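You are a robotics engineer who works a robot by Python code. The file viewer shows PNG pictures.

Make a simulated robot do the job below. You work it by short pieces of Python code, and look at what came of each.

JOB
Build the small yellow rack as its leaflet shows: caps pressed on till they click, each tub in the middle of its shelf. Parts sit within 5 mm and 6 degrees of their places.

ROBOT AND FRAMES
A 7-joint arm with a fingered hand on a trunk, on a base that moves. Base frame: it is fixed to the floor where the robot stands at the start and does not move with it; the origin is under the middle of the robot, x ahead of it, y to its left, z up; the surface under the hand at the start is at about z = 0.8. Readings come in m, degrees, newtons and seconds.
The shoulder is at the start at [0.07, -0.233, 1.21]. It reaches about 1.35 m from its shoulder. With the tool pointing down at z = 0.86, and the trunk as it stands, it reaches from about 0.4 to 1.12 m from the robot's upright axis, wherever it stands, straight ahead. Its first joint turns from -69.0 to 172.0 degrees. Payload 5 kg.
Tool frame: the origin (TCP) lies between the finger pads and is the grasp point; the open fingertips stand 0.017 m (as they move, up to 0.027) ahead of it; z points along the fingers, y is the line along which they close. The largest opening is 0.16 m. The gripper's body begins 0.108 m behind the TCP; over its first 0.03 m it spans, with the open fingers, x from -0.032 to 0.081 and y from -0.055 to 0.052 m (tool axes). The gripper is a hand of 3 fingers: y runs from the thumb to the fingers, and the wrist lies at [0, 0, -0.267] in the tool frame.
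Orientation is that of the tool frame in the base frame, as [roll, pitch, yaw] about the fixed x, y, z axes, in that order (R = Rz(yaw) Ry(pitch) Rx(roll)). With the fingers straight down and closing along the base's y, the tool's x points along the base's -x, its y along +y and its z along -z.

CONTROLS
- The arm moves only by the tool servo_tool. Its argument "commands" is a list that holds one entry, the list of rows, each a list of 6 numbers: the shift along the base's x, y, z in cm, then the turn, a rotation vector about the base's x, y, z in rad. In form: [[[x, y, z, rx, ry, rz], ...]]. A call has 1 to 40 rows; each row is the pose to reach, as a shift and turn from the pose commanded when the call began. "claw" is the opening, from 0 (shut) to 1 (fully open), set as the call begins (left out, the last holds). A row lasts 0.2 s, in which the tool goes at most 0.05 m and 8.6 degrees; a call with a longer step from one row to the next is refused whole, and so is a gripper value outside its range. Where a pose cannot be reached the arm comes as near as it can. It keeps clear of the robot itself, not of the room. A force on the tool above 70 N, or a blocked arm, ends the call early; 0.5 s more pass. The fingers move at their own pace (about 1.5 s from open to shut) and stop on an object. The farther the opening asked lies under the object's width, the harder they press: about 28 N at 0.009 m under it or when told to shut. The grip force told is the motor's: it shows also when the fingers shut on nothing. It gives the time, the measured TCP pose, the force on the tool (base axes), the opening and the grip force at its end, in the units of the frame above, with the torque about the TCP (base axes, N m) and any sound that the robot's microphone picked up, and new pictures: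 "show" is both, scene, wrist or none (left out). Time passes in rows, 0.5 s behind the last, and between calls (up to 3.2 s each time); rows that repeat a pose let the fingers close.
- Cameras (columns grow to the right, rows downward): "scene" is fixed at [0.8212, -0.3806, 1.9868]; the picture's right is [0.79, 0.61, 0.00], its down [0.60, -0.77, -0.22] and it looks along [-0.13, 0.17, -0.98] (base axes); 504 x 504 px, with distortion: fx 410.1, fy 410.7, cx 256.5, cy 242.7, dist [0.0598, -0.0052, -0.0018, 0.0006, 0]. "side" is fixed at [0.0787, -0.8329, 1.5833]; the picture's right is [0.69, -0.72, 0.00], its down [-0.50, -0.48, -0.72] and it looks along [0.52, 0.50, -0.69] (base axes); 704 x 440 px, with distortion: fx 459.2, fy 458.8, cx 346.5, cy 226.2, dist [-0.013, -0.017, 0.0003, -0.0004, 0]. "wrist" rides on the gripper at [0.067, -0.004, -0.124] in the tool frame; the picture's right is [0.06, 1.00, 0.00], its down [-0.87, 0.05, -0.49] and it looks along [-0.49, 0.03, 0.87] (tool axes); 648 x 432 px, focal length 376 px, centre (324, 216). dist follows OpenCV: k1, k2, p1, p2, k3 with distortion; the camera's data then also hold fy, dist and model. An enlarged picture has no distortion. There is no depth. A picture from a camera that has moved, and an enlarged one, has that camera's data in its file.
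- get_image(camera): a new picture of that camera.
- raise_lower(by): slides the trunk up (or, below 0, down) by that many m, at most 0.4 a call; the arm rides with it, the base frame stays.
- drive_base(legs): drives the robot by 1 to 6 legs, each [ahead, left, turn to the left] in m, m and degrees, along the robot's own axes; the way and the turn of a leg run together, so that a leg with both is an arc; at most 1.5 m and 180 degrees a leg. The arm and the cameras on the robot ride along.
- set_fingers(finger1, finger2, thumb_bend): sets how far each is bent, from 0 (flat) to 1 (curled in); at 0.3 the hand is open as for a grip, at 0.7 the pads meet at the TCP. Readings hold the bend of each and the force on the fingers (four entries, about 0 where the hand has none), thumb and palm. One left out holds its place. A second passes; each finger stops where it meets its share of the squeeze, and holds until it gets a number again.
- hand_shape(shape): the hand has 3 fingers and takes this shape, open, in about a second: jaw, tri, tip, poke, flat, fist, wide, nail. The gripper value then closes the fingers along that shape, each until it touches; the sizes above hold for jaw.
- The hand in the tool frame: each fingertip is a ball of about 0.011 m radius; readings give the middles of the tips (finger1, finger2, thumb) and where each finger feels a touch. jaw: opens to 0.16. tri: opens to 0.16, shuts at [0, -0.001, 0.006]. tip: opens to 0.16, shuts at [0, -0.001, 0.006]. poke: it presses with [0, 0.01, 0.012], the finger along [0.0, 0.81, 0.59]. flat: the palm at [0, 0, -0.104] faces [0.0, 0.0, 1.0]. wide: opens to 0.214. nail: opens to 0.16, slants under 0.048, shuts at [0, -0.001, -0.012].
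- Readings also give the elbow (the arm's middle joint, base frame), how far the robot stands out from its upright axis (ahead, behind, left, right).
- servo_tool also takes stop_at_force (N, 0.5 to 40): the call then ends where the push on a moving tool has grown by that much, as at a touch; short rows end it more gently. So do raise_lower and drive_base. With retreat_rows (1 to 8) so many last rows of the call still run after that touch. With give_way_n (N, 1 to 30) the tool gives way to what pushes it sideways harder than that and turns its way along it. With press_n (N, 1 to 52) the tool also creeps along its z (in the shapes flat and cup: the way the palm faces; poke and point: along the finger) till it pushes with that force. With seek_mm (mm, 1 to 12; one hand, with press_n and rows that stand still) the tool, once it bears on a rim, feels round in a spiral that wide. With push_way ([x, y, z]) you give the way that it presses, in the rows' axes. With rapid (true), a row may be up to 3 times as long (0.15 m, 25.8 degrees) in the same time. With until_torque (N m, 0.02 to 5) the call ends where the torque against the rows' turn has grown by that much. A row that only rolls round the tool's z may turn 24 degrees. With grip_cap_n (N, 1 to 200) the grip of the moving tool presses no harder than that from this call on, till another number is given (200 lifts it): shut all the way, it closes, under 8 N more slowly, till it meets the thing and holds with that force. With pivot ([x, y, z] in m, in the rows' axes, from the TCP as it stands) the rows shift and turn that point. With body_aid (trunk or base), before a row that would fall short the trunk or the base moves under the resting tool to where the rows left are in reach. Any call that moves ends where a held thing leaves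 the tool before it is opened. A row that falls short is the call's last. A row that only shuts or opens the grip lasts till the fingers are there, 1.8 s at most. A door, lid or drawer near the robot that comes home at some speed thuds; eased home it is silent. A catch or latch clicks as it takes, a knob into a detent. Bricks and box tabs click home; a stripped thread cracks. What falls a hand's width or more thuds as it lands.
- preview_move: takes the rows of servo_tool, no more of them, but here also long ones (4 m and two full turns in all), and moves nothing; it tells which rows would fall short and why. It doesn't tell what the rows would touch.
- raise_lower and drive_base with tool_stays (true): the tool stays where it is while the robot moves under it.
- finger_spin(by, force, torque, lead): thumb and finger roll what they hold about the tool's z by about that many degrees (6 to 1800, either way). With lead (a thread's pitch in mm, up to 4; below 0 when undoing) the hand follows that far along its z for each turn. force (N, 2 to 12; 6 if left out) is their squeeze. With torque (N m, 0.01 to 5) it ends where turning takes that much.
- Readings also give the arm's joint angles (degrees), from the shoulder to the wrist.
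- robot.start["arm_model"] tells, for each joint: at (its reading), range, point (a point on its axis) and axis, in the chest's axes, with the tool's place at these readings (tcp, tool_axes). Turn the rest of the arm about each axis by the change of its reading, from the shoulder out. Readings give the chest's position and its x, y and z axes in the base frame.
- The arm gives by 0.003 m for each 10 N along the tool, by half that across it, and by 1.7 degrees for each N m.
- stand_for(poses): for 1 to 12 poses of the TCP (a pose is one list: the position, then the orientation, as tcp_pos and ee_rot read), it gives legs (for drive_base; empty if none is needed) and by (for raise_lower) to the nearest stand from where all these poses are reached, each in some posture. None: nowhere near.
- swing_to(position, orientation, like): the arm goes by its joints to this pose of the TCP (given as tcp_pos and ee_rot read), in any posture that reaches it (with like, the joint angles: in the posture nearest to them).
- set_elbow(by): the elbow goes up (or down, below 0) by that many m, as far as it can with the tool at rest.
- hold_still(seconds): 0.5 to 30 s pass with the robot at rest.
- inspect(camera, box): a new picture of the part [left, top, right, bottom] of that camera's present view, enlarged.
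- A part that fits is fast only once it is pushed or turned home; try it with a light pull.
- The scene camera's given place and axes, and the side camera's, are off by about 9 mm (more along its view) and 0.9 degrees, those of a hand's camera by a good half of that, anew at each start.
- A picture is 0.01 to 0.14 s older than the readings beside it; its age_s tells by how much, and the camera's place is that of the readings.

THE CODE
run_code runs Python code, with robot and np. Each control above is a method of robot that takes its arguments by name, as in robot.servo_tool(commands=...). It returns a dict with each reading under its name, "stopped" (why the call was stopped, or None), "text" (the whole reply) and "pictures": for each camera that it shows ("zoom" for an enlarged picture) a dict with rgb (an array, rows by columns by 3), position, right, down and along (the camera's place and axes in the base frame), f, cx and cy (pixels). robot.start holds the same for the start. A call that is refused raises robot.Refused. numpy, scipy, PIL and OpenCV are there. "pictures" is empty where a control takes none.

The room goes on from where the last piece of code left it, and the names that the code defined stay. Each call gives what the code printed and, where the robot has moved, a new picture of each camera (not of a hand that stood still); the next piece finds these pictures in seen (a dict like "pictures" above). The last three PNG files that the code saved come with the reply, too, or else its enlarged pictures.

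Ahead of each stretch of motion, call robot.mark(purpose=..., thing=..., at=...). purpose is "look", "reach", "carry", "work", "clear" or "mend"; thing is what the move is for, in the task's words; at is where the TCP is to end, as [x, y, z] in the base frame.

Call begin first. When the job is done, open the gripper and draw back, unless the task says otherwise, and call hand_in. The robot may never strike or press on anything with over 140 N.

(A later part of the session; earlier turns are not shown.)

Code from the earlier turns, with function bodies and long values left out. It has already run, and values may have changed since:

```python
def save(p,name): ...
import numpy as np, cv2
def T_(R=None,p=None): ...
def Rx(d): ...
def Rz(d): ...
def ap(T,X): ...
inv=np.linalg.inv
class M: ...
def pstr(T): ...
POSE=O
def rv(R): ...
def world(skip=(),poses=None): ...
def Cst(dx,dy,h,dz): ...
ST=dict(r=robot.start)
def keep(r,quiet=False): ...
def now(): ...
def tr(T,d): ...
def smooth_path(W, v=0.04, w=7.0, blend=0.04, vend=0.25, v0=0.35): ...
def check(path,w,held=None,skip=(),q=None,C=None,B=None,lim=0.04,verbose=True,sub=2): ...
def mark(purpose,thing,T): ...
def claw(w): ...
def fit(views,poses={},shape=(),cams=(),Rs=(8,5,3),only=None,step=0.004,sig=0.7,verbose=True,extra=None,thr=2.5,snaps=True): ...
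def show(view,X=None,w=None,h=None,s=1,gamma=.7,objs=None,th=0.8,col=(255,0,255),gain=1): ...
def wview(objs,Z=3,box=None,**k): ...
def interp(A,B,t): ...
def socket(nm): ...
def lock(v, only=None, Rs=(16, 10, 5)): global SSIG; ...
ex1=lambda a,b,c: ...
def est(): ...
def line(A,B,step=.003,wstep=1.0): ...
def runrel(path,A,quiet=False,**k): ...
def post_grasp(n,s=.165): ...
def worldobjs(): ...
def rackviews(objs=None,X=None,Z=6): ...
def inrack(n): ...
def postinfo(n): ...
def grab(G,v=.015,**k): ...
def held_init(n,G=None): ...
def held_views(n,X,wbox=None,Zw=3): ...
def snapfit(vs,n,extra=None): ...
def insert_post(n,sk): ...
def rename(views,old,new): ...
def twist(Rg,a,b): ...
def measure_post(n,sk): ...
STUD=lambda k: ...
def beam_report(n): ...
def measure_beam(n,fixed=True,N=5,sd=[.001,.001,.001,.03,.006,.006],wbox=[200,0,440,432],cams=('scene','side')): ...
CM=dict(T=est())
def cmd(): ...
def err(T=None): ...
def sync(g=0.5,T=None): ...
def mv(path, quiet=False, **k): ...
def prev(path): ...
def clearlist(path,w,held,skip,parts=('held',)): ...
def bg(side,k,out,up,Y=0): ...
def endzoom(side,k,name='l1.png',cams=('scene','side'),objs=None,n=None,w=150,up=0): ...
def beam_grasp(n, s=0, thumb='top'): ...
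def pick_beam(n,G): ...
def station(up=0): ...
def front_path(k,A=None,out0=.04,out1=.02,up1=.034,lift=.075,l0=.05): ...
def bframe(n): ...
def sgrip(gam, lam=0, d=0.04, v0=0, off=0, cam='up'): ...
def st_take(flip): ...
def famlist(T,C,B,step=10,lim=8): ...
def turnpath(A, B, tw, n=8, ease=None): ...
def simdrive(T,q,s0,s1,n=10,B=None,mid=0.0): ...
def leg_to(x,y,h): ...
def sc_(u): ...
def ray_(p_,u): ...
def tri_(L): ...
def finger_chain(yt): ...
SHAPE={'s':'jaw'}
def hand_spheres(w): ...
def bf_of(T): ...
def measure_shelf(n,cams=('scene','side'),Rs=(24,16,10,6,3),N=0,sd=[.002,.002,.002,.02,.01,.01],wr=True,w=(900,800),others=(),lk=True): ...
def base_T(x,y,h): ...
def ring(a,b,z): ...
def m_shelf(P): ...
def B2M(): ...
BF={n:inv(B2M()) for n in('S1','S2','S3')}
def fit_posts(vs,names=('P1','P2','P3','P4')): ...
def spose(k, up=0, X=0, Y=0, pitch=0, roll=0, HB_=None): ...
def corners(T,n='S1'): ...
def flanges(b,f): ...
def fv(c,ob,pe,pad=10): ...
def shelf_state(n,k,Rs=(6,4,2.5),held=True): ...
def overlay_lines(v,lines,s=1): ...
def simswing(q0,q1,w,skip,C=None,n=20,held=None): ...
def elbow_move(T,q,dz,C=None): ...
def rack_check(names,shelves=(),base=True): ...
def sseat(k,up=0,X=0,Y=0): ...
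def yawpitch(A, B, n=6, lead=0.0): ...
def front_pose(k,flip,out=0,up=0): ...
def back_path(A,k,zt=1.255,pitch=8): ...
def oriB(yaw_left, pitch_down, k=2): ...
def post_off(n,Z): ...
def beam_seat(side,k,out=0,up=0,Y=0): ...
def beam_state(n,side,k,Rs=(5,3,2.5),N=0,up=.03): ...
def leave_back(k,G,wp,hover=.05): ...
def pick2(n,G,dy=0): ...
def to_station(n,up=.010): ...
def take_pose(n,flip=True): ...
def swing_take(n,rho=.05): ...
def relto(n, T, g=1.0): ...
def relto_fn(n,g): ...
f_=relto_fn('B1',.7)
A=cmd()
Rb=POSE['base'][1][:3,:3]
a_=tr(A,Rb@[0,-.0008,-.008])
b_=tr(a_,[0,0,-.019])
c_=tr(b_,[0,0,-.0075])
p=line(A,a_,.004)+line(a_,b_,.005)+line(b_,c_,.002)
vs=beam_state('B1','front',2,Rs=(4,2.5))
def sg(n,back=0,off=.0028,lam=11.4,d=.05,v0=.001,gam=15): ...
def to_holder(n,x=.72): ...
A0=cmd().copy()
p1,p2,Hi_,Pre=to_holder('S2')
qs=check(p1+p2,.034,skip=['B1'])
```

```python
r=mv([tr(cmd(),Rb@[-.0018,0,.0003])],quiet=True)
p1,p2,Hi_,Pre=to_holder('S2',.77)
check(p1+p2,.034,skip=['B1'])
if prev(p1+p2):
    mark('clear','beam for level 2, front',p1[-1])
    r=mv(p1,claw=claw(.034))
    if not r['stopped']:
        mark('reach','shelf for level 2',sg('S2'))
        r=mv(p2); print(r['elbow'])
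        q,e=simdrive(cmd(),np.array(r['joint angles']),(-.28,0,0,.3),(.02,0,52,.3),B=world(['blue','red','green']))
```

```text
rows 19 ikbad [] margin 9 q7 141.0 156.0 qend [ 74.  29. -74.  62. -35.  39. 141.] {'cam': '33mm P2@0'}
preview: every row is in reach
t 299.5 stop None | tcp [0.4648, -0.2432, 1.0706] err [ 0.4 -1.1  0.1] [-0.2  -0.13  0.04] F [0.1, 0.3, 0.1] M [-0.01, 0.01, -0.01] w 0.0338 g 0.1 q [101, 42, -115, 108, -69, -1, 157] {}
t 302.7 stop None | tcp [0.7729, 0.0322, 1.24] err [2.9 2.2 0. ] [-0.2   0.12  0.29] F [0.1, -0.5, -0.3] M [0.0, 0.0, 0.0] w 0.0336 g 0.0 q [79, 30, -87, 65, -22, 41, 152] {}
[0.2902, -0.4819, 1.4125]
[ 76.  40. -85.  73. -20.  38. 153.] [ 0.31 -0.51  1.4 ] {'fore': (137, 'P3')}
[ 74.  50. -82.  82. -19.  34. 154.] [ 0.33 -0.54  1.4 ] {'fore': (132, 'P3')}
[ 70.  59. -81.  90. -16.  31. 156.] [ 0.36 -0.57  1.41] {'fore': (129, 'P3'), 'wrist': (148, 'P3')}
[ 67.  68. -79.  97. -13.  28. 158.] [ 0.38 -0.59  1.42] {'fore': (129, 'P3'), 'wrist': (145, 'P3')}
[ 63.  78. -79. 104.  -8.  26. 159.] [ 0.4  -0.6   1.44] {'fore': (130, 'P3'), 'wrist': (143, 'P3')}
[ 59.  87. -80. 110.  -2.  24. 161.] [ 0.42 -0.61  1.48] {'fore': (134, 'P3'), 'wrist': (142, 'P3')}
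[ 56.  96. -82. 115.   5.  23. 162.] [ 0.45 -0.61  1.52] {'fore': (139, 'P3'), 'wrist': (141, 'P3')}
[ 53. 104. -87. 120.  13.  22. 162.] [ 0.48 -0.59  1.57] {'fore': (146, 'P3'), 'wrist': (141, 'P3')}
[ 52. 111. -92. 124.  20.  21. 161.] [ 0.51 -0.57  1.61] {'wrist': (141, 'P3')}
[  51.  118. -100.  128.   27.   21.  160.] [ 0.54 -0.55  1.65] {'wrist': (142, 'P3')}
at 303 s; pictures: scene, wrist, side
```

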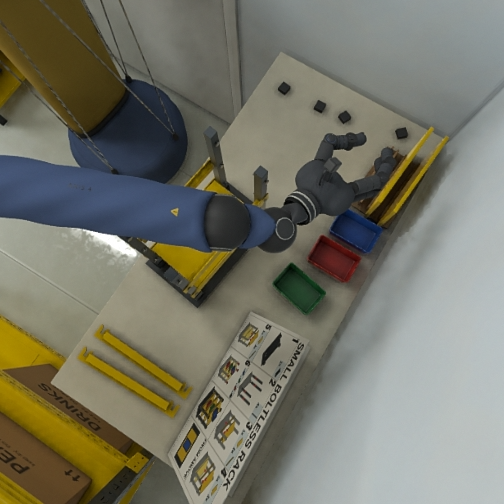

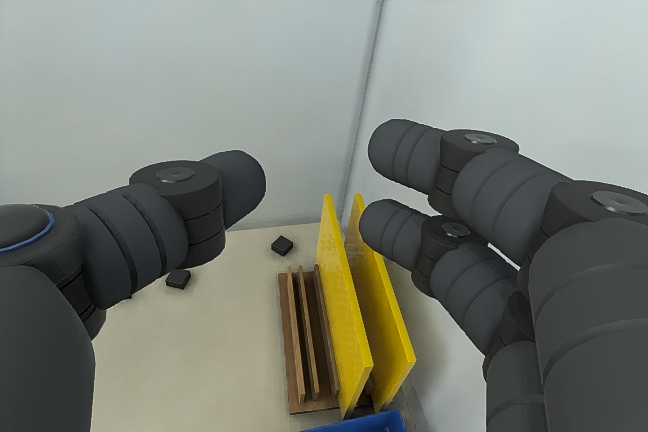

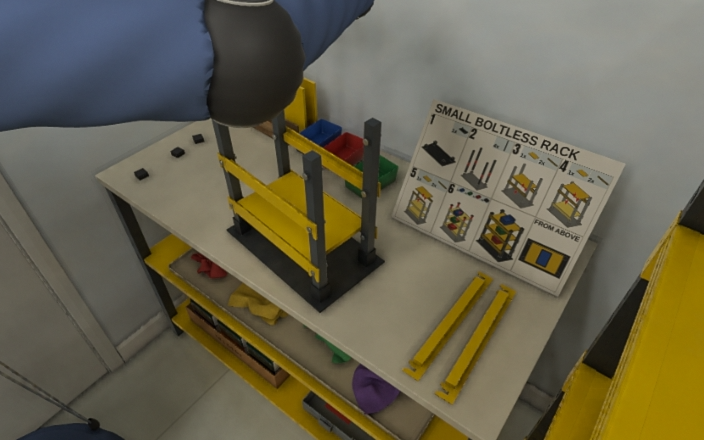

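```python
import inspect as _i
print(pstr(cmd()), pstr(now()))
print({k:(v[0] if isinstance(v[0],str) else type(v[0]), pstr(v[1])) for k,v in POSE.items()})
import os; print(os.listdir('/workdir/runs/start0')[:50])
```

```text
[0.77 0.03 1.24] [169.5  -75.    91.59] [0.7729 0.0322 1.24  ] [170.  -74.8  91.4]
{'B1': ('beam', '[ 0.4586 -0.2417  1.0325] [ -2.8    0.   -91.54]'), 'B2': ('beam', '[ 0.6271 -0.2466  0.9128] [-2.94 -0.07 88.55]'), 'B3': ('beam', '[ 0.6127 -0.6347  0.8004] [90.    0.    5.14]'), 'B4': ('beam', '[ 0.6181 -0.6973  0.8004] [90.    0.    8.23]'), 'B5': ('beam', '[ 0.4586 -0.242   0.9129] [ -2.77   0.03 -91.57]'), 'B6': ('beam', '[ 0.627  -0.2465  1.0325] [-2.8   0.   88.73]'), 'P1': ('post', '[ 0.4689 -0.3823  0.808 ] [  0.06   0.15 178.41]'), 'P2': ('post', '[ 0.4768 -0.1021  0.8082] [ -0.01   0.23 177.59]'), 'P3': ('post', '[ 0.6086 -0.3862  0.808 ] [ -0.03  -0.46 178.41]'), 'P4': ('post', '[ 0.6166 -0.106   0.808 ] [  0.     0.   178.41]'), 'base': ('base', '[ 0.5427 -0.2443  0.8004] [ 0.    0.   -1.59]'), 'blue': ('tub', '[0.8553 0.0312 0.8004] [0.   0.   6.24]'), 'red': ('tub', '[ 0.8549 -0.0736  0.8004] [0.   0.   6.28]'), 'green': ('tub', '[ 0.8285 -0.201   0.8004] [ 0.    0.   -4.18]'), 'C1': ('cap', '[0.413  0.2805 0.8004] [ 0.    0.   -0.91]'), 'C2': ('cap', '[0.5392 0.2991 0.8004] [ 0.    0.   10.06]'), 'C3': ('cap', '[0.6211 0.3169 0.8004] [  0.     0.   -18.09]'), 'C4': ('cap', '[0.7903 0.3784 0.8004] [ 0.    0.   49.31]'), 'S1': ('shelf', '[ 0.5431 -0.2455  0.9026] [ 0.    0.   -1.59]'), 'S2': ('shelf', '[0.8481 0.2093 0.8884] [-1.59 90.    0.  ]'), 'S3': ('shelf', '[0.8935 0.2152 0.8884] [-1.63 90.    0.  ]'), 'hP4': ('post', '[0.1577 0.0005 0.0113] [-88.84  -1.43  89.88]'), 'hP3': ('post', '[0.1687 0.0009 0.0065] [-89.04  -1.21  90.58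]'), '_P4': ('post', '[0.3815 0.0399 0.811 ] [90.    0.   96.18]'), '_P3': ('post', '[0.3589 0.0993 0.811 ] [90.    0.   95.58]'), '_P2': ('post', '[0.7147 0.1949 0.8109] [ 90.     0.   -83.69]'), 'hP2': ('post', '[ 0.1678 -0.0009  0.0091] [-89.43  -2.24  90.17]'), '_P1': ('post', '[0.3616 0.2075 0.8109] [90.    0.   98.62]'), 'hP1': ('post', '[ 0.1682 -0.0018  0.0069] [-89.39  -3.23  89.85]'), 'hB2': ('beam', '[ 0.0015 -0.0178  0.018 ] [-90.41   0.15 179.9 ]'), 'hB5': ('beam', '[ 0.001   0.0065 -0.017 ] [-178.7    -0.      0.08]'), 'hS1': ('shelf', '[0.0061 0.0088 0.0722] [  87.83   -5.66 -177.71]'), 'hB6': ('beam', '[ 0.0003 -0.0183  0.0192] [-90.38   0.12 179.97]'), 'hB1': ('beam', '[ 0.0008 -0.0059 -0.013 ] [177.5    0.47 179.4 ]')}
['l1.png', 'now.json', '.link', 'leaf.png', 'l2.png', 'm0.pkl', 'mot.py', '.new', 'l3.png', '.mark', 'col.py', 'kin.py', '.shown', 'vis3.py', 'vis.py', 'vis2.py', 'printed.txt', 'pics']
at 303 s; pictures: none, as the robot has not moved
```

```python
rack_check(['B1','B6','B2','B5'],['S1'])
```

```text
fit  sc:87/0.42 si:233/0.61
base moved [-0.      0.0001  0.    ] [0.   0.   0.01]
fit  sc:232/0.68 si:460/0.49
P1 offset at Z= {110: [-0.2, 0.1], 230: [-0.4, 0.2], 367: [-0.6, 0.3]}
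P2 offset at Z= {110: [-0.1, 0.2], 230: [-0.4, 0.1], 367: [-0.6, -0.0]}
P3 offset at Z= {110: [-0.0, -0.0], 230: [-0.0, -0.0], 367: [-0.0, -0.0]}
P4 offset at Z= {110: [-0.0, 0.3], 230: [-0.1, 0.3], 367: [-0.1, 0.2]}
fit  sc:113/0.36 si:518/0.28
B1 [-0.0841 -0.0003  0.2325] [ -1.64   0.06 -90.  ]
B6 [ 0.0836 -0.0002  0.2323] [-2.68 -0.16 90.09]
B2 [ 0.0837 -0.0001  0.1123] [-4.3  -0.09 90.04]
B5 [-0.0865 -0.0036  0.117 ] [ -4.03  -0.37 -90.23]
S1 [ 0.0012 -0.0004  0.1008] [ 0.06 -1.12 -0.19]
at 303 s; pictures: l1.png
```

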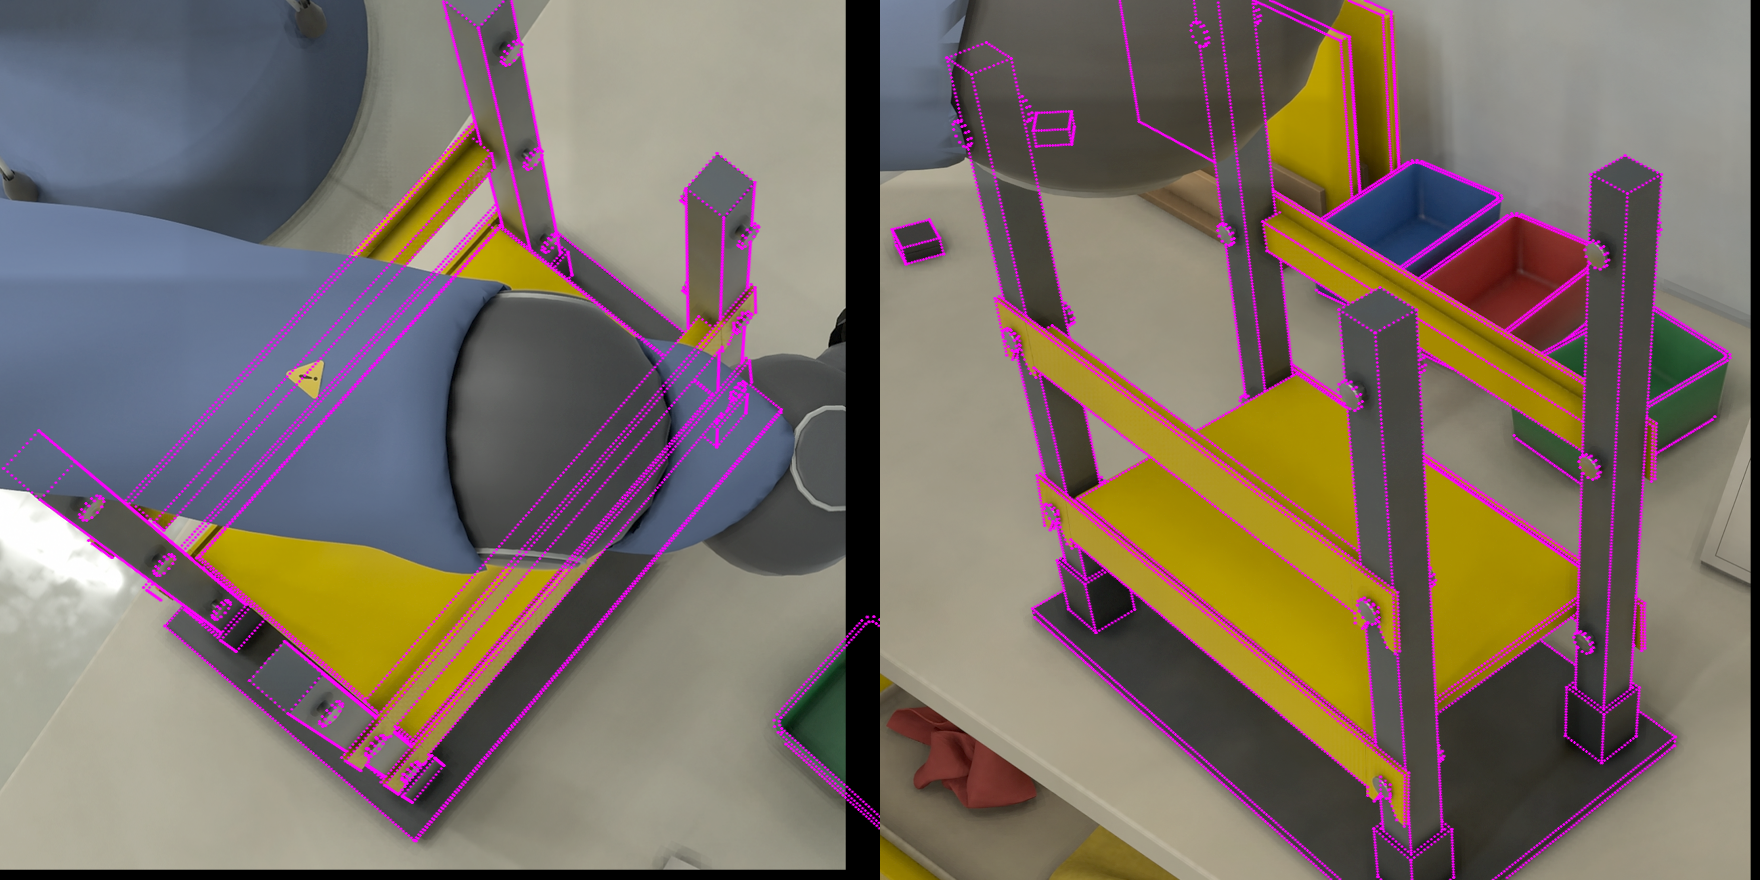

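```python
for n,(sd_,k) in {'B5':('front',1),'B2':('back',1),'B1':('front',2),'B6':('back',2)}.items(): POSE[n][1]=beam_seat(sd_,k)@T_(Rx(-2.8))
POSE['S1'][1]=sseat(1)@inv(BF['S1'])
print(pstr(POSE['S1'][1]))
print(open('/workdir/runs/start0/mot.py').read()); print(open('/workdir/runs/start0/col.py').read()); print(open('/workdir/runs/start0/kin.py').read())
```

```text
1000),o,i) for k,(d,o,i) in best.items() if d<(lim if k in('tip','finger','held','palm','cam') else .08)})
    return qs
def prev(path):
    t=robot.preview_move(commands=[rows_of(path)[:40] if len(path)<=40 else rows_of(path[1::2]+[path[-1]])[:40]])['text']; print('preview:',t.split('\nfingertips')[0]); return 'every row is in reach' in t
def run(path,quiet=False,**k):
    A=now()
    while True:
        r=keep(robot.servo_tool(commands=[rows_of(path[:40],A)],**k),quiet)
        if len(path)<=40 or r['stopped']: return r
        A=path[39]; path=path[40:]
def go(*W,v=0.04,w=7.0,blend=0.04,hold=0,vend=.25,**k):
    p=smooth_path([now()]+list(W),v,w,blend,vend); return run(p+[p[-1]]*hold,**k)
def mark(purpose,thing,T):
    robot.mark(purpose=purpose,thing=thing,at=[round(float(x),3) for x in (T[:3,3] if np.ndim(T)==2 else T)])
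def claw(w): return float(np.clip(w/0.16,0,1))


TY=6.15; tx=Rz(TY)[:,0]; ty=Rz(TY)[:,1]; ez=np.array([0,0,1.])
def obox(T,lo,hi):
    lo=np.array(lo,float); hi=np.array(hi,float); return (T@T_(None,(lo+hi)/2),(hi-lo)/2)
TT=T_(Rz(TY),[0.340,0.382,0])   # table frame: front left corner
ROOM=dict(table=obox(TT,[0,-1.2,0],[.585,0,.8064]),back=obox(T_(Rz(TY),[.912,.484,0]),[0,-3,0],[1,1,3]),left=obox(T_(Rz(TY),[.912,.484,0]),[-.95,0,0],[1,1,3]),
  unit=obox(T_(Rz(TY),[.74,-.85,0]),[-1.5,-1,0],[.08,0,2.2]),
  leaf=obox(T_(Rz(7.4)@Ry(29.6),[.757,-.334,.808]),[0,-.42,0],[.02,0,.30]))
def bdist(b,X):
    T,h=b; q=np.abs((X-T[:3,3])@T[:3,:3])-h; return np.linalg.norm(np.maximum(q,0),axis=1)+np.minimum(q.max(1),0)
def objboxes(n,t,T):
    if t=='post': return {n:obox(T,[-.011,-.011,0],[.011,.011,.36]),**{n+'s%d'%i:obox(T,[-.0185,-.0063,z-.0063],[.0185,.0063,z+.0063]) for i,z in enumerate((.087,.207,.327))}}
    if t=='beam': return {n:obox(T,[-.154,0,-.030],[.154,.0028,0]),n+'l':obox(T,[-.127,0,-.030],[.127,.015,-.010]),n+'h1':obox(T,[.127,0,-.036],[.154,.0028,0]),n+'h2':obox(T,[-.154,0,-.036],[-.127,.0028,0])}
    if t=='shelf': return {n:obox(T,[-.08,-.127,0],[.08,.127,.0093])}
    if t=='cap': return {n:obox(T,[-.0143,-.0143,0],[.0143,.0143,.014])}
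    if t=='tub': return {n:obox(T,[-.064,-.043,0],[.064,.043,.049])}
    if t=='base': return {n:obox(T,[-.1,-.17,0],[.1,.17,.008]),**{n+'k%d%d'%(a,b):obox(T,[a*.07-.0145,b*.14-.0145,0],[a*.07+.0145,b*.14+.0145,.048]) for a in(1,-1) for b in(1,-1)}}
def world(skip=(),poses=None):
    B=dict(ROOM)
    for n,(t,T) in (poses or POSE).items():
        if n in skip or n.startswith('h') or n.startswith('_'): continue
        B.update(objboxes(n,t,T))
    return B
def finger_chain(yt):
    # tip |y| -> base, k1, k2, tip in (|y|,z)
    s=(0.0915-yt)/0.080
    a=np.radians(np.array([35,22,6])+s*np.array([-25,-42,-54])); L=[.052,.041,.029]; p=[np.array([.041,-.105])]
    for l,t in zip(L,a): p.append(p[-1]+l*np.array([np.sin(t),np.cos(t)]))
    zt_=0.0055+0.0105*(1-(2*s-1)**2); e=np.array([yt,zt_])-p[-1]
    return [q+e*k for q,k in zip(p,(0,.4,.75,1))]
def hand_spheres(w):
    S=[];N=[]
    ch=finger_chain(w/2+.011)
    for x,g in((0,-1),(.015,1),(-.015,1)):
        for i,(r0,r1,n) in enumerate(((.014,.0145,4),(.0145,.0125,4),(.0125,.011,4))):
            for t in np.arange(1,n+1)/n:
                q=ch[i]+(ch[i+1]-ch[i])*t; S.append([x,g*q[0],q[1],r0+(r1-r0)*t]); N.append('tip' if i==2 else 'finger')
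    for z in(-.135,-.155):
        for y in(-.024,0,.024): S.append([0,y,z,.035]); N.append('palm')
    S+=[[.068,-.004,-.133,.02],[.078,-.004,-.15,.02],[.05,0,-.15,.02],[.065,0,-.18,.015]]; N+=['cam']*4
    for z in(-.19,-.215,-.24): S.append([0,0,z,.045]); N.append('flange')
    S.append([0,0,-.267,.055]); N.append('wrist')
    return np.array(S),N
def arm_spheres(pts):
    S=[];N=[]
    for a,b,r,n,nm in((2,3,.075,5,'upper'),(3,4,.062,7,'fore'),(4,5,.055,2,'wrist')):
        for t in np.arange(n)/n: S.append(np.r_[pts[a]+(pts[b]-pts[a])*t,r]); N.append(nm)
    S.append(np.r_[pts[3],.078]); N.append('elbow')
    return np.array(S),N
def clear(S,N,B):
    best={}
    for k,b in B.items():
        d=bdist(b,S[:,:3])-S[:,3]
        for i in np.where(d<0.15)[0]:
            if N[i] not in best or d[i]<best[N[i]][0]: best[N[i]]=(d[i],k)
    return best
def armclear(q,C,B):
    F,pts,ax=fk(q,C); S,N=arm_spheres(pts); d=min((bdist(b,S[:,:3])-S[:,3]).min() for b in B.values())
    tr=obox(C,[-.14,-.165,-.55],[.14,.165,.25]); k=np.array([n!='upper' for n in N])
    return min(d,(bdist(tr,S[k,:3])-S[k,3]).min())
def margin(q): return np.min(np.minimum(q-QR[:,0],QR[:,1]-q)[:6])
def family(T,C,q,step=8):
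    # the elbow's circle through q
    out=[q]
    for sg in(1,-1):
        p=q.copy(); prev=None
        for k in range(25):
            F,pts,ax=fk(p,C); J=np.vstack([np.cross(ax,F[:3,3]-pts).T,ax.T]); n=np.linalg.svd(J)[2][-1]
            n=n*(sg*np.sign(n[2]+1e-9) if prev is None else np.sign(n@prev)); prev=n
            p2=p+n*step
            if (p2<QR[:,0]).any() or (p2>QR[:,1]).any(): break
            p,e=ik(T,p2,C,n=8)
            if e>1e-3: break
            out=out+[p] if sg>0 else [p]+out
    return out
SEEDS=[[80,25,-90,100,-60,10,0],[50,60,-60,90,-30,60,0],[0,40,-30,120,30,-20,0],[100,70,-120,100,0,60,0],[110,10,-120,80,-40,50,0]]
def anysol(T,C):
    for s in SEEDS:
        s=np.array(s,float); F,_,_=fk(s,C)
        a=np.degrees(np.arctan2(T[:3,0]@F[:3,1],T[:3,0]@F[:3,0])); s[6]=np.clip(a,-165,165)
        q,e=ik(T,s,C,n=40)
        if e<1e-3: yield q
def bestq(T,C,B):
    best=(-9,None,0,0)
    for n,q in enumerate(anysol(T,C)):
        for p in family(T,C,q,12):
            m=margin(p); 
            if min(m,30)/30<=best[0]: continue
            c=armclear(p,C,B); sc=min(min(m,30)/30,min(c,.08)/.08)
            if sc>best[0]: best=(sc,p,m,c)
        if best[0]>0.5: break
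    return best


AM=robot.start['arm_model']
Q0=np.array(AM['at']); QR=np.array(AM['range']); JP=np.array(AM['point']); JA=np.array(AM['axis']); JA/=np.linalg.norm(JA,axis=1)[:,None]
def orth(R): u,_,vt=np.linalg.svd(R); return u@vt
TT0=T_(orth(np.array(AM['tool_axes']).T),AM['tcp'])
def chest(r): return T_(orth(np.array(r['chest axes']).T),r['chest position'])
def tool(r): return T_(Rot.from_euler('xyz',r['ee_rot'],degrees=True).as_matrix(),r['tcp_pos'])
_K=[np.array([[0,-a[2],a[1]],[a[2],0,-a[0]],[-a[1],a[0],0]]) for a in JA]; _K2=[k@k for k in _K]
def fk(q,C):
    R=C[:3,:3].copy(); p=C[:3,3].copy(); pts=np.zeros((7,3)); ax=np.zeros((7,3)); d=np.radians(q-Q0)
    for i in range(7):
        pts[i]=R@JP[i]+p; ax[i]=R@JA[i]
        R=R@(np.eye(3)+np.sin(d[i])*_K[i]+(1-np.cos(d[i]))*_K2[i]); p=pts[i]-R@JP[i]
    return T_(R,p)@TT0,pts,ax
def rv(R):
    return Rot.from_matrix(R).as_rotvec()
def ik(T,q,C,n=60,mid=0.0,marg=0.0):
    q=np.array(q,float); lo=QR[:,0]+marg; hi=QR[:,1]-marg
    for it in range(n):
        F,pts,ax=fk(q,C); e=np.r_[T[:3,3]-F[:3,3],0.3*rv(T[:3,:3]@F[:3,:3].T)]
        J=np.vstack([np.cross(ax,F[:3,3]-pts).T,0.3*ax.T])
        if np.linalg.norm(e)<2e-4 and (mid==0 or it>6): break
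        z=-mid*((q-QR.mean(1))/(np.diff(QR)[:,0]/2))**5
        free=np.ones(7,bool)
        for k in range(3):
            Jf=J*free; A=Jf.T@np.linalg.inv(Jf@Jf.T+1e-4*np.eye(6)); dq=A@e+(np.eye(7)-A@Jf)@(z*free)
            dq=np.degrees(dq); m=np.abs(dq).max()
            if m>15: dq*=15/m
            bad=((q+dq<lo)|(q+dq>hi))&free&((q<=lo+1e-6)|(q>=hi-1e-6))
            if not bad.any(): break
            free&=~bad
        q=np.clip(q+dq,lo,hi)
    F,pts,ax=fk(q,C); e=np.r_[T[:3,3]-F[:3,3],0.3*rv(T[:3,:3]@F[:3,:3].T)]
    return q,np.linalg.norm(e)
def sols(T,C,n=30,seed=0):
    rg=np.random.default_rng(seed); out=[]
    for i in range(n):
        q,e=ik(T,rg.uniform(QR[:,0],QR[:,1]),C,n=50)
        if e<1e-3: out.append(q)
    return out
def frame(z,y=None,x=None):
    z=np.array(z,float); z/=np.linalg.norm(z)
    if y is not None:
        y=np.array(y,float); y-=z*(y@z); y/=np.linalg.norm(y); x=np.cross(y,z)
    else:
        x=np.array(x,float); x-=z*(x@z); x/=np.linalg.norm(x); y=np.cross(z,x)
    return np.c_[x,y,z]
at 303 s; pictures: none, as the robot has not moved
```

```python
r=ST['r']; q0=np.array(r['joint angles']); print(r['robot x, y, heading'],r['trunk travel left (down, up)'],q0)
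x0,y0,h0=r['robot x, y, heading']
q,e=simdrive(cmd(),q0,(x0,y0,h0,.30),(.02,0,52,.30),B=world()); print(e)
C=Cst(.02,0,52,.30)
SHAPE['s']='flat'
W=[cmd(), tr(sg('S2',.105,-.0022,10.5),[0,0,.09]), Pre]
p=smooth_path(W,v=.04,w=7,blend=.05)
qs=check(p,.034,q=q,C=C)
print(leg_to(.02,0,52)); print([pstr(w) for w in W])
```

```text
[-0.279, -0.0011, 0.4] [-0.9, 0.04] [ 78.6  30.3 -86.8  64.6 -21.5  41.4 151.7]
[ 76.  40. -84.  73. -20.  38. 153.] [ 0.31 -0.51  1.4 ] {'fore': (136, 'P3')}
[ 73.  50. -82.  82. -19.  34. 154.] [ 0.34 -0.55  1.4 ] {'fore': (132, 'P3')}
[ 70.  59. -81.  90. -16.  31. 156.] [ 0.36 -0.57  1.41] {'fore': (129, 'P3'), 'wrist': (148, 'P3')}
[ 67.  69. -79.  98. -13.  28. 158.] [ 0.38 -0.59  1.42] {'fore': (129, 'P3'), 'wrist': (146, 'P3')}
[ 63.  78. -79. 104.  -8.  26. 159.] [ 0.4  -0.6   1.45] {'fore': (130, 'P3'), 'wrist': (144, 'P3')}
[ 59.  87. -80. 110.  -2.  24. 161.] [ 0.42 -0.61  1.48] {'fore': (134, 'P3'), 'wrist': (142, 'P3')}
[ 56.  96. -82. 115.   5.  23. 162.] [ 0.45 -0.61  1.52] {'fore': (140, 'P3'), 'wrist': (142, 'P3')}
[ 53. 104. -87. 120.  13.  22. 162.] [ 0.48 -0.59  1.57] {'fore': (147, 'P3'), 'wrist': (141, 'P3')}
[ 52. 112. -93. 124.  20.  21. 161.] [ 0.51 -0.57  1.61] {'wrist': (142, 'P3')}
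[ 51. 118. -99. 128.  27.  21. 160.] [ 0.54 -0.55  1.65] {'wrist': (143, 'P3')}
4.093522072397221e-05
rows 11 ikbad [] margin 17 q7 158.0 164.0 qend [  36.   83. -110.   91.   55.   22.  164.] {'fore': '62mm leaf@10', 'wrist': '38mm leaf@10', 'finger': '39mm S2@10', 'flange': '69mm green@10', 'tip': '16mm S2@10'}
[0.278068205405838, -0.13555813131530076, 51.6]
['[0.77 0.03 1.24] [169.5  -75.    91.59]', '[0.8602 0.0314 1.0066] [169.5  -75.    91.59]', '[0.8599 0.042  0.9137] [169.5  -75.    91.59]']
at 303 s; pictures: none, as the robot has not moved
```

```python
mark('reach','shelf for level 2',sg('S2',0,.0095,6.5))
r=keep(robot.hand_shape(shape='flat'),True); r=keep(robot.set_fingers(thumb_bend=.58),True); print(r['fingertips'],r['bend'])
SHAPE['s']='flat'
r=keep(robot.drive_base(legs=[leg_to(.02,0,52)],tool_stays=True),True)
print(r['stopped'],r['robot x, y, heading'],r['joint angles'],r['elbow'],r['fingertips'],r['bend'],pstr(now()),r['wrist_force'])
CM['T']=now()
```

```text
[[0.0156, 0.0196, 0.019], [-0.0147, 0.0186, 0.0199], [-0.0001, -0.0167, 0.0157]] [0.6, 0.6, 0.31]
None [0.0245, -0.003, 50.8] [52.8, 119.0, -100.1, 129.4, 24.4, 20.0, 158.7] [0.5211, -0.568, 1.6497] [[0.0156, 0.0196, 0.019], [-0.0147, 0.0186, 0.0199], [-0.0003, -0.0305, 0.0003]] [0.61, 0.6, 0.58] [0.7756 0.0134 1.2413] [169.6 -74.8  90.3] [0.3, 0.0, 0.6]
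at 313 s; pictures: scene, wrist, side
```

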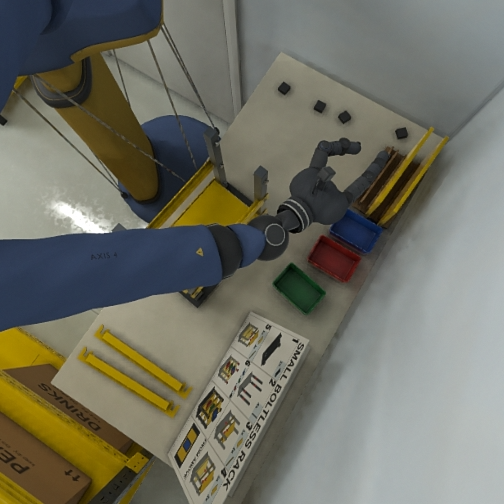

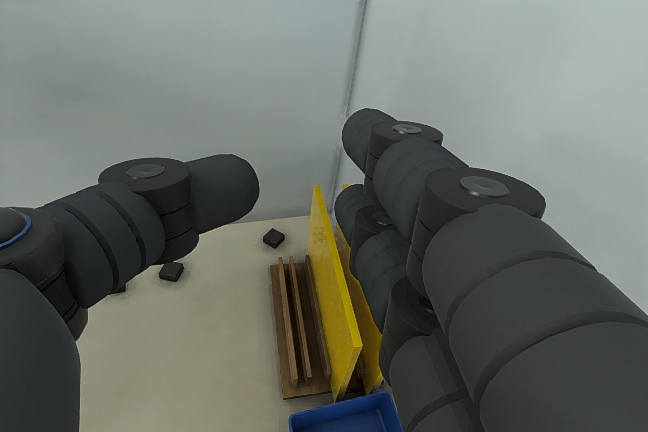

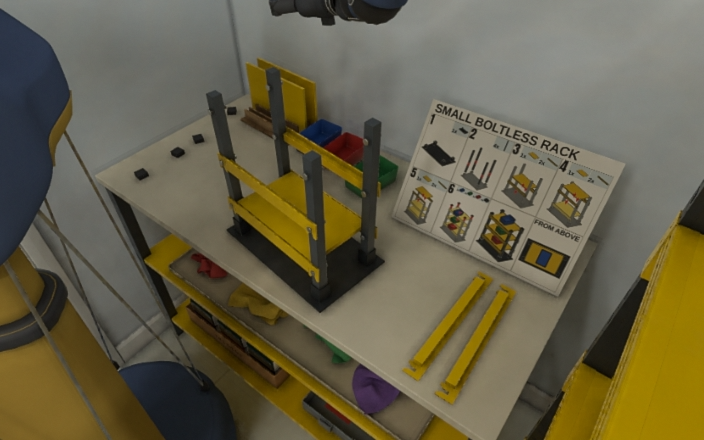

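```python
ob=worldobjs(); pe=np.vstack([ap(POSE[n][1],[[x,y,0] for x in(-.085,.085) for y in(-.135,.135)]) for n in('S2','S3')])
vs=[fv('scene',ob,pe),fv('side',ob,pe)]; vw=wview(ob,Z=2); lock(vw); vs.append(vw)
old={n:POSE[n][1].copy() for n in('S2','S3')}
fit(vs,{'S2':'full','S3':'full'},only=['S2','S3','blue','C4','C3'],Rs=(6,4,2.5))
for n in('S2','S3'): print(n,pstr(POSE[n][1]),'| d',pstr(inv(old[n])@POSE[n][1]))
save(np.hstack([show(vs[0],pe.mean(0),700,700,661/700)[:660,:660],show(vs[1],pe.mean(0),700,700,661/700)[:660,:660],show(vw,pe.mean(0),600,600,661/600)[:660,:660]]),'l1.png')
```

```text
fit  wr:127/0.24
snap [-1.101   0.7974  2.8783] [-0.2182 -0.2207  0.0898]
fit  sc:314/0.27 si:241/0.18 wr:121/0.22
S2 [0.848  0.2093 0.8884] [166.95  89.99 168.54] | d [-0.     -0.0001 -0.0001] [0.   0.01 0.  ]
S3 [0.8935 0.2118 0.8883] [ 2.06 89.62  3.6 ] | d [ 0.0001 -0.0035 -0.0001] [ 0.1  -0.38  0.01]
at 313 s; pictures: l1.png
```

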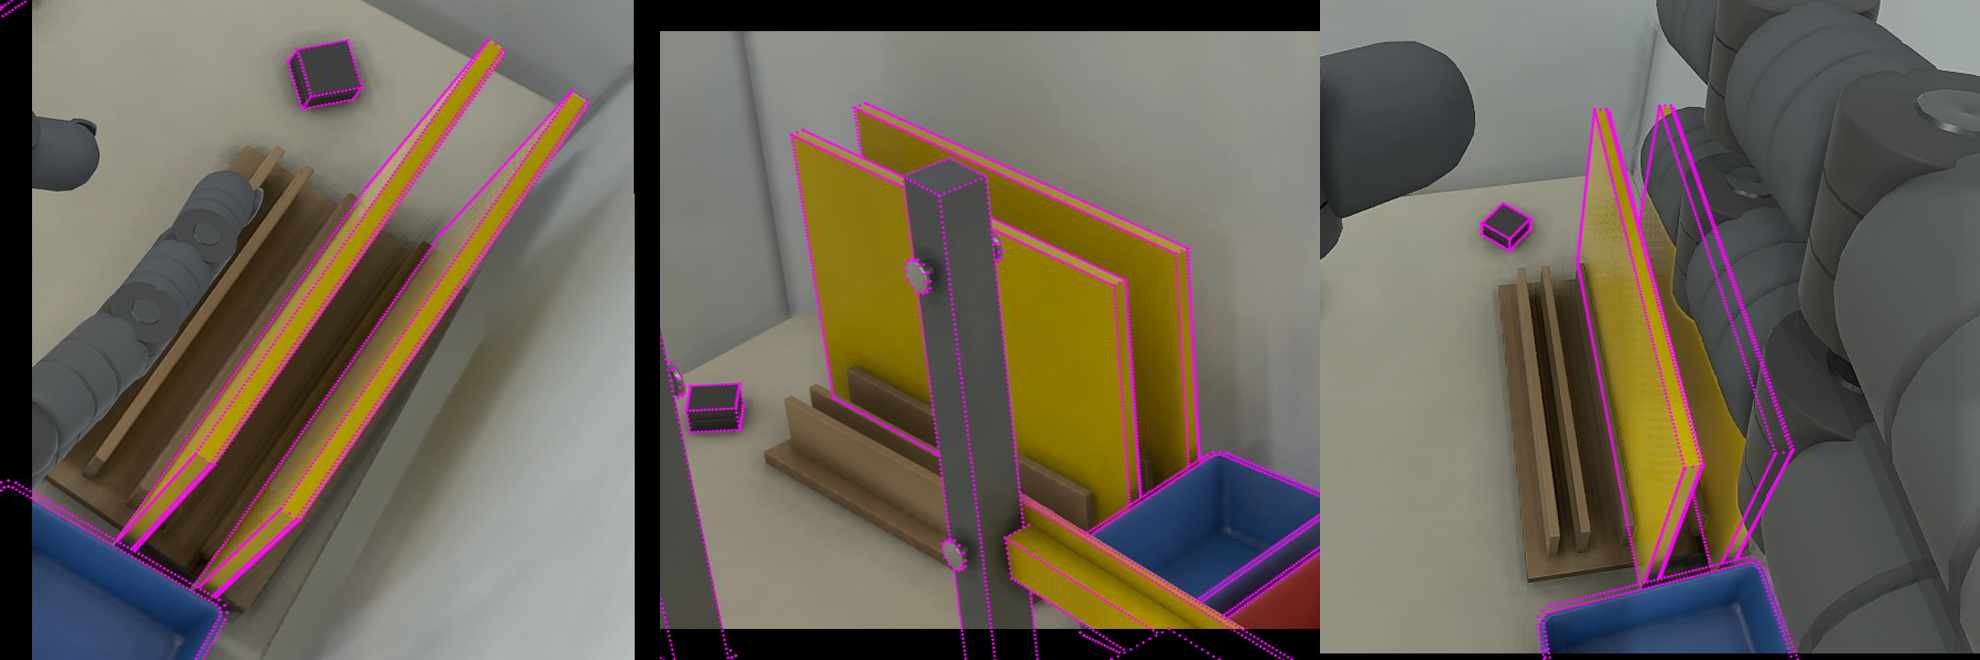

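```python
Pre=sg('S2',.094,-.0022,10.5)
W=[cmd(), tr(sg('S2',.105,-.0022,10.5),[0,0,.09]), Pre]
p=smooth_path(W,v=.04,w=7,blend=.05)
qs=check(p,.034); 
if prev(p):
    r=mv(p+[p[-1]],stop_at_force=None) if False else mv(p+[p[-1]])
    print(r['fingertips'],r['elbow'])
```

```text
rows 11 ikbad [] margin 16 q7 156.0 162.0 qend [  37.   83. -109.   93.   52.   21.  162.] {'finger': '39mm S2@10', 'tip': '16mm S2@10', 'fore': '61mm leaf@10', 'wrist': '38mm leaf@10', 'flange': '69mm green@10'}
preview: every row is in reach
t 315.1 stop None | tcp [0.8612, 0.0429, 0.9136] err [ 1.5  1.  -0.2] [ 0.19  0.15 -0.01] F [-0.3, -1.0, -0.2] M [0.01, 0.01, 0.0] w 0.0405 g 0.1 q [47, 83, -121, 93, 55, 20, 163] {}
[[0.0156, 0.0196, 0.019], [-0.0147, 0.0186, 0.0199], [-0.0003, -0.0305, 0.0003]] [0.7199, -0.3952, 1.4267]
at 315 s; pictures: scene, wrist, side
```

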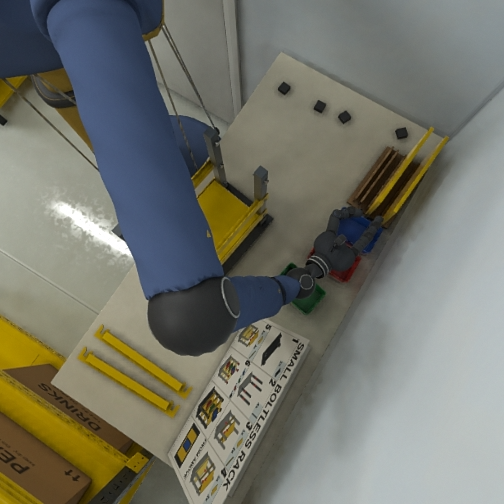

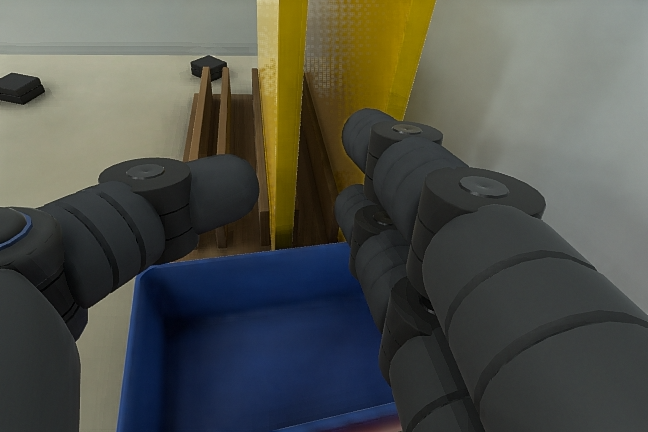

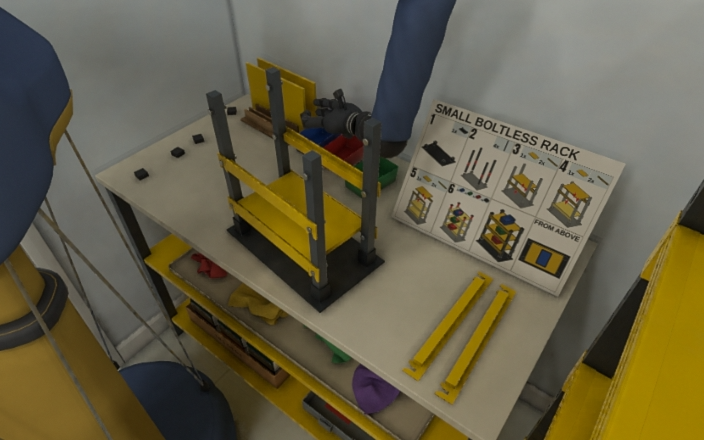

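```python
vw=wview(worldobjs(),Z=2); lock(vw,['S2','S3','blue','C3','C4'])
print('est-cmd',((est()[:3,3]-cmd()[:3,3])*1000).round(1),np.degrees(rv(est()[:3,:3]@cmd()[:3,:3].T)).round(2))
save(show(vw),'l1.png')
def fing(T,n='S2',tips=None):
    tips=np.array(ST['r']['fingertips']) if tips is None else tips
    out=[]
    for t in tips[:2]:
        b=np.array([t[0],.041,-.105]); 
        for s,rad in((1,.011),(1-29/124,.0125),(1-70/124,.0145)):
            out.append(np.r_[ap(inv(bframe(n))@T,b+(t-b)*s),rad])
    out.append(np.r_[ap(inv(bframe(n))@T,tips[2]),.011])
    return np.array(out)*1000
for a in((.094,-.0022,10.5),(.04,.001,10),(.012,.001,10),(0,.013,4)):
    f=fing(sg('S2',*a)); print(a); print(np.c_[f[:,:3],f[:,0]-f[:,3]-4.9,40.6-f[:,0]-f[:,3]].round(1)[[0,1,2,3,6]])
print(pstr(inv(bframe('S2'))@bframe('S3')))
```

```text
fit  wr:145/0.28
snap [ 0.4242  0.6691 -0.5705] [0.0213 0.106  0.1521]
est-cmd [ 3.   0.9 -1.5] [0.21 0.27 0.15]
(0.094, -0.0022, 10.5)
[[ 24.9 -22.2  36.5   9.    4.7]
 [ 24.6 -50.6  44.1   7.2   3.5]
 [ 24.1 -90.8  54.9   4.7   2. ]
 [ 24.1 -29.    6.9   8.2   5.5]
 [-27.7 -35.2  23.5 -43.6  57.3]]
(0.04, 0.001, 10)
[[ 21.6  30.2  22.5   5.7   8. ]
 [ 21.5   1.8  30.1   4.1   6.6]
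 [ 21.3 -38.4  40.8   1.9   4.8]
 [ 20.8  23.4  -7.1   4.9   8.8]
 [-31.   16.7   9.6 -46.9  60.6]]
(0.012, 0.001, 10)
[[ 21.6  57.2  15.2   5.7   8. ]
 [ 21.5  28.8  22.8   4.1   6.6]
 [ 21.3 -11.4  33.6   1.9   4.8]
 [ 20.8  50.4 -14.3   4.9   8.8]
 [-31.   43.7   2.4 -46.9  60.6]]
(0, 0.013, 4)
[[  7.9  71.   11.5  -8.   21.7]
 [ 10.8  42.7  19.1  -6.6  17.3]
 [ 15.    2.8  29.8  -4.4  11.1]
 [  6.9  64.1 -18.   -9.   22.7]
 [-43.4  52.3   0.1 -59.3  73. ]]
[ 0.0454  0.0012 -0.0001] [ 0.01 -0.4  -0.05]
at 315 s; pictures: l1.png
```

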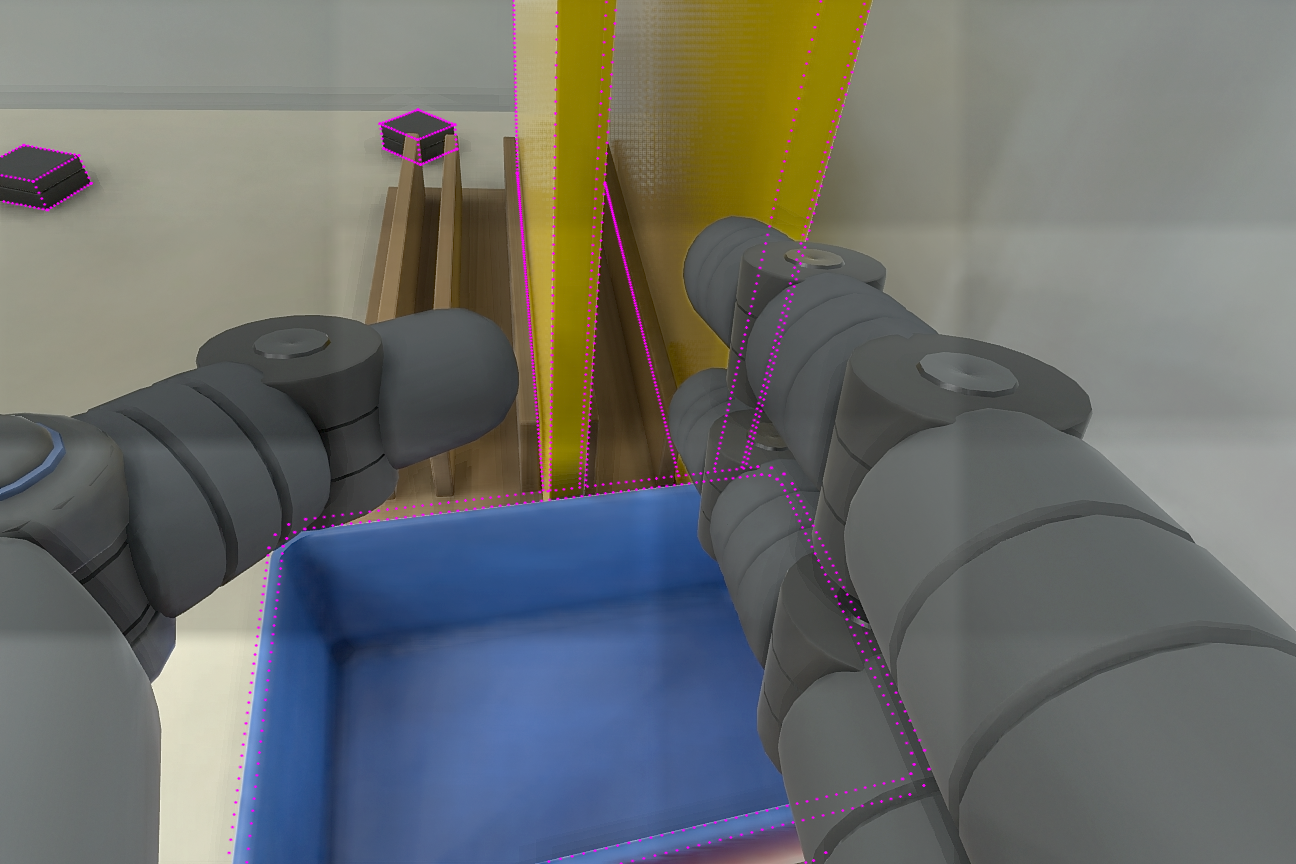

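```python
W=[cmd(),sg('S2',.07,.0012,10),sg('S2',.014,.0012,10),sg('S2',0,.013,4)]
p=smooth_path(W,v=.012,w=2.5,blend=.008)
print(len(p)); prev(p)
r=mv(p+[p[-1]])
b0=POSE['S2'][1].copy()
r=keep(robot.set_fingers(thumb_bend=.80),True); print(r['fingertips'],r['bend'],r['finger forces'],r['wrist_force'],r['torque'],pstr(now()))
```

```text
11
preview: every row is in reach
t 317.6 stop None | tcp [0.8432, 0.1323, 0.8888] err [ 1.2  0.  -0.6] [-0.   -0.01  0.01] F [0.9, -0.5, -0.2] M [0.02, -0.01, -0.03] w 0.0405 g 0.4 q [50, 77, -120, 91, 48, 22, 162] {'touch': [None, [-0.0159, 0.0109, 0.0185], None]}
[[0.0152, 0.0291, 0.0204], [-0.0152, 0.0281, 0.0202], [-0.0008, 0.003, -0.0051]] [0.56, 0.56, 0.79] [10.1, 7.2, 0.0, 0.1, 18.6, 0.0] [-2.2, 0.4, 0.4] [0.03, 0.15, 0.14] [0.8423 0.1324 0.8882] [176.8 -75.   91. ]
at 319 s; pictures: scene, wrist, side
```

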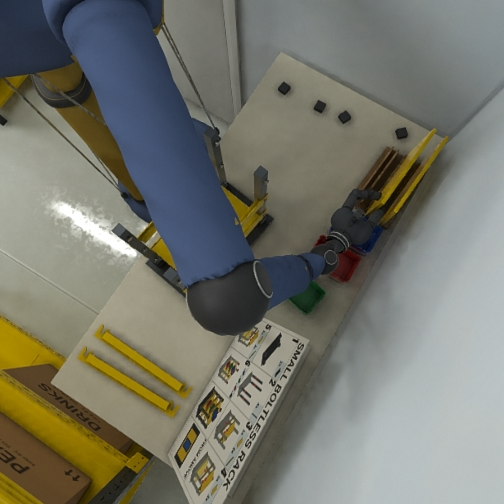

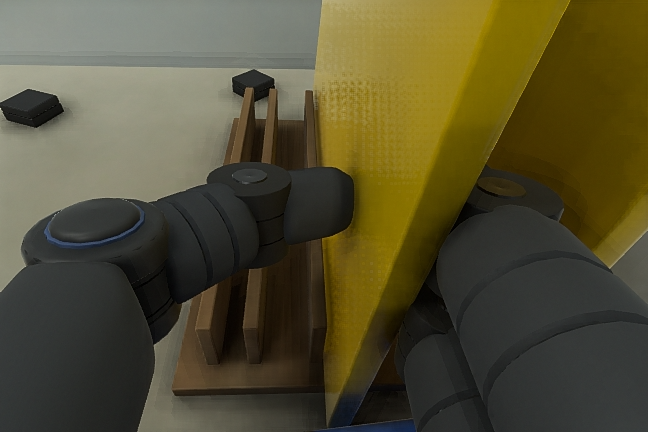

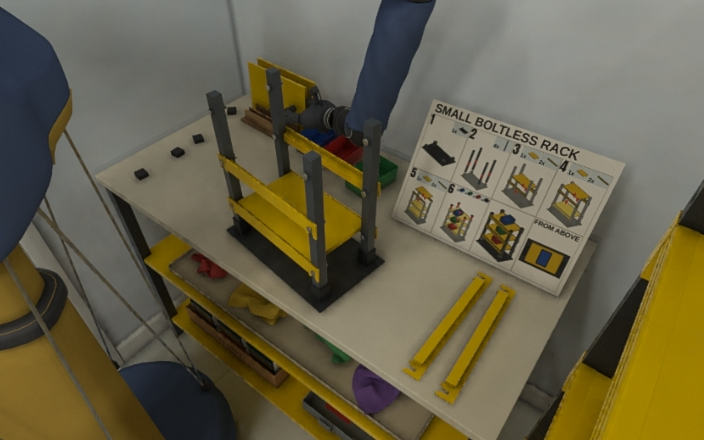

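```python
POSE['hS2']=['shelf',inv(now())@POSE['S2'][1]]
# start from the grip relation of last time
HBg=inv(sgrip(15,2.3,.05,.001,.0175)); POSE['hS2'][1]=HBg@inv(BF['S2'])
s3=POSE['S3'][1].copy()
vs=measure_shelf('S2',others=('S3',),Rs=(16,10,6,3))
print('S2 moved',pstr(inv(b0@BF['S2'])@est()@POSE['hS2'][1]@BF['S2'])); print('S3 moved',pstr(inv(s3@BF['S3'])@bframe('S3')), pstr(POSE['S3'][1]))
```

```text
fit  wr:80/0.23
snap [ 1.253   0.9607 -0.0059] [0.208  0.2043 0.3246]
fit  wr:33/0.72 sc:200/0.25 si:112/0.19
board in hand [-0.013   0.0211 -0.0455] [105.21  -4.33  91.17]  est-now [0.9 0.1 0.2]
S2 moved [ 0.0063  0.0016 -0.0004] [0.27 1.4  0.18]
S3 moved [ 0.0013 -0.001   0.    ] [ 0.07 -0.06  0.2 ] [0.8944 0.2107 0.8885] [10.05 89.55 11.79]
at 319 s; pictures: l1.png
```

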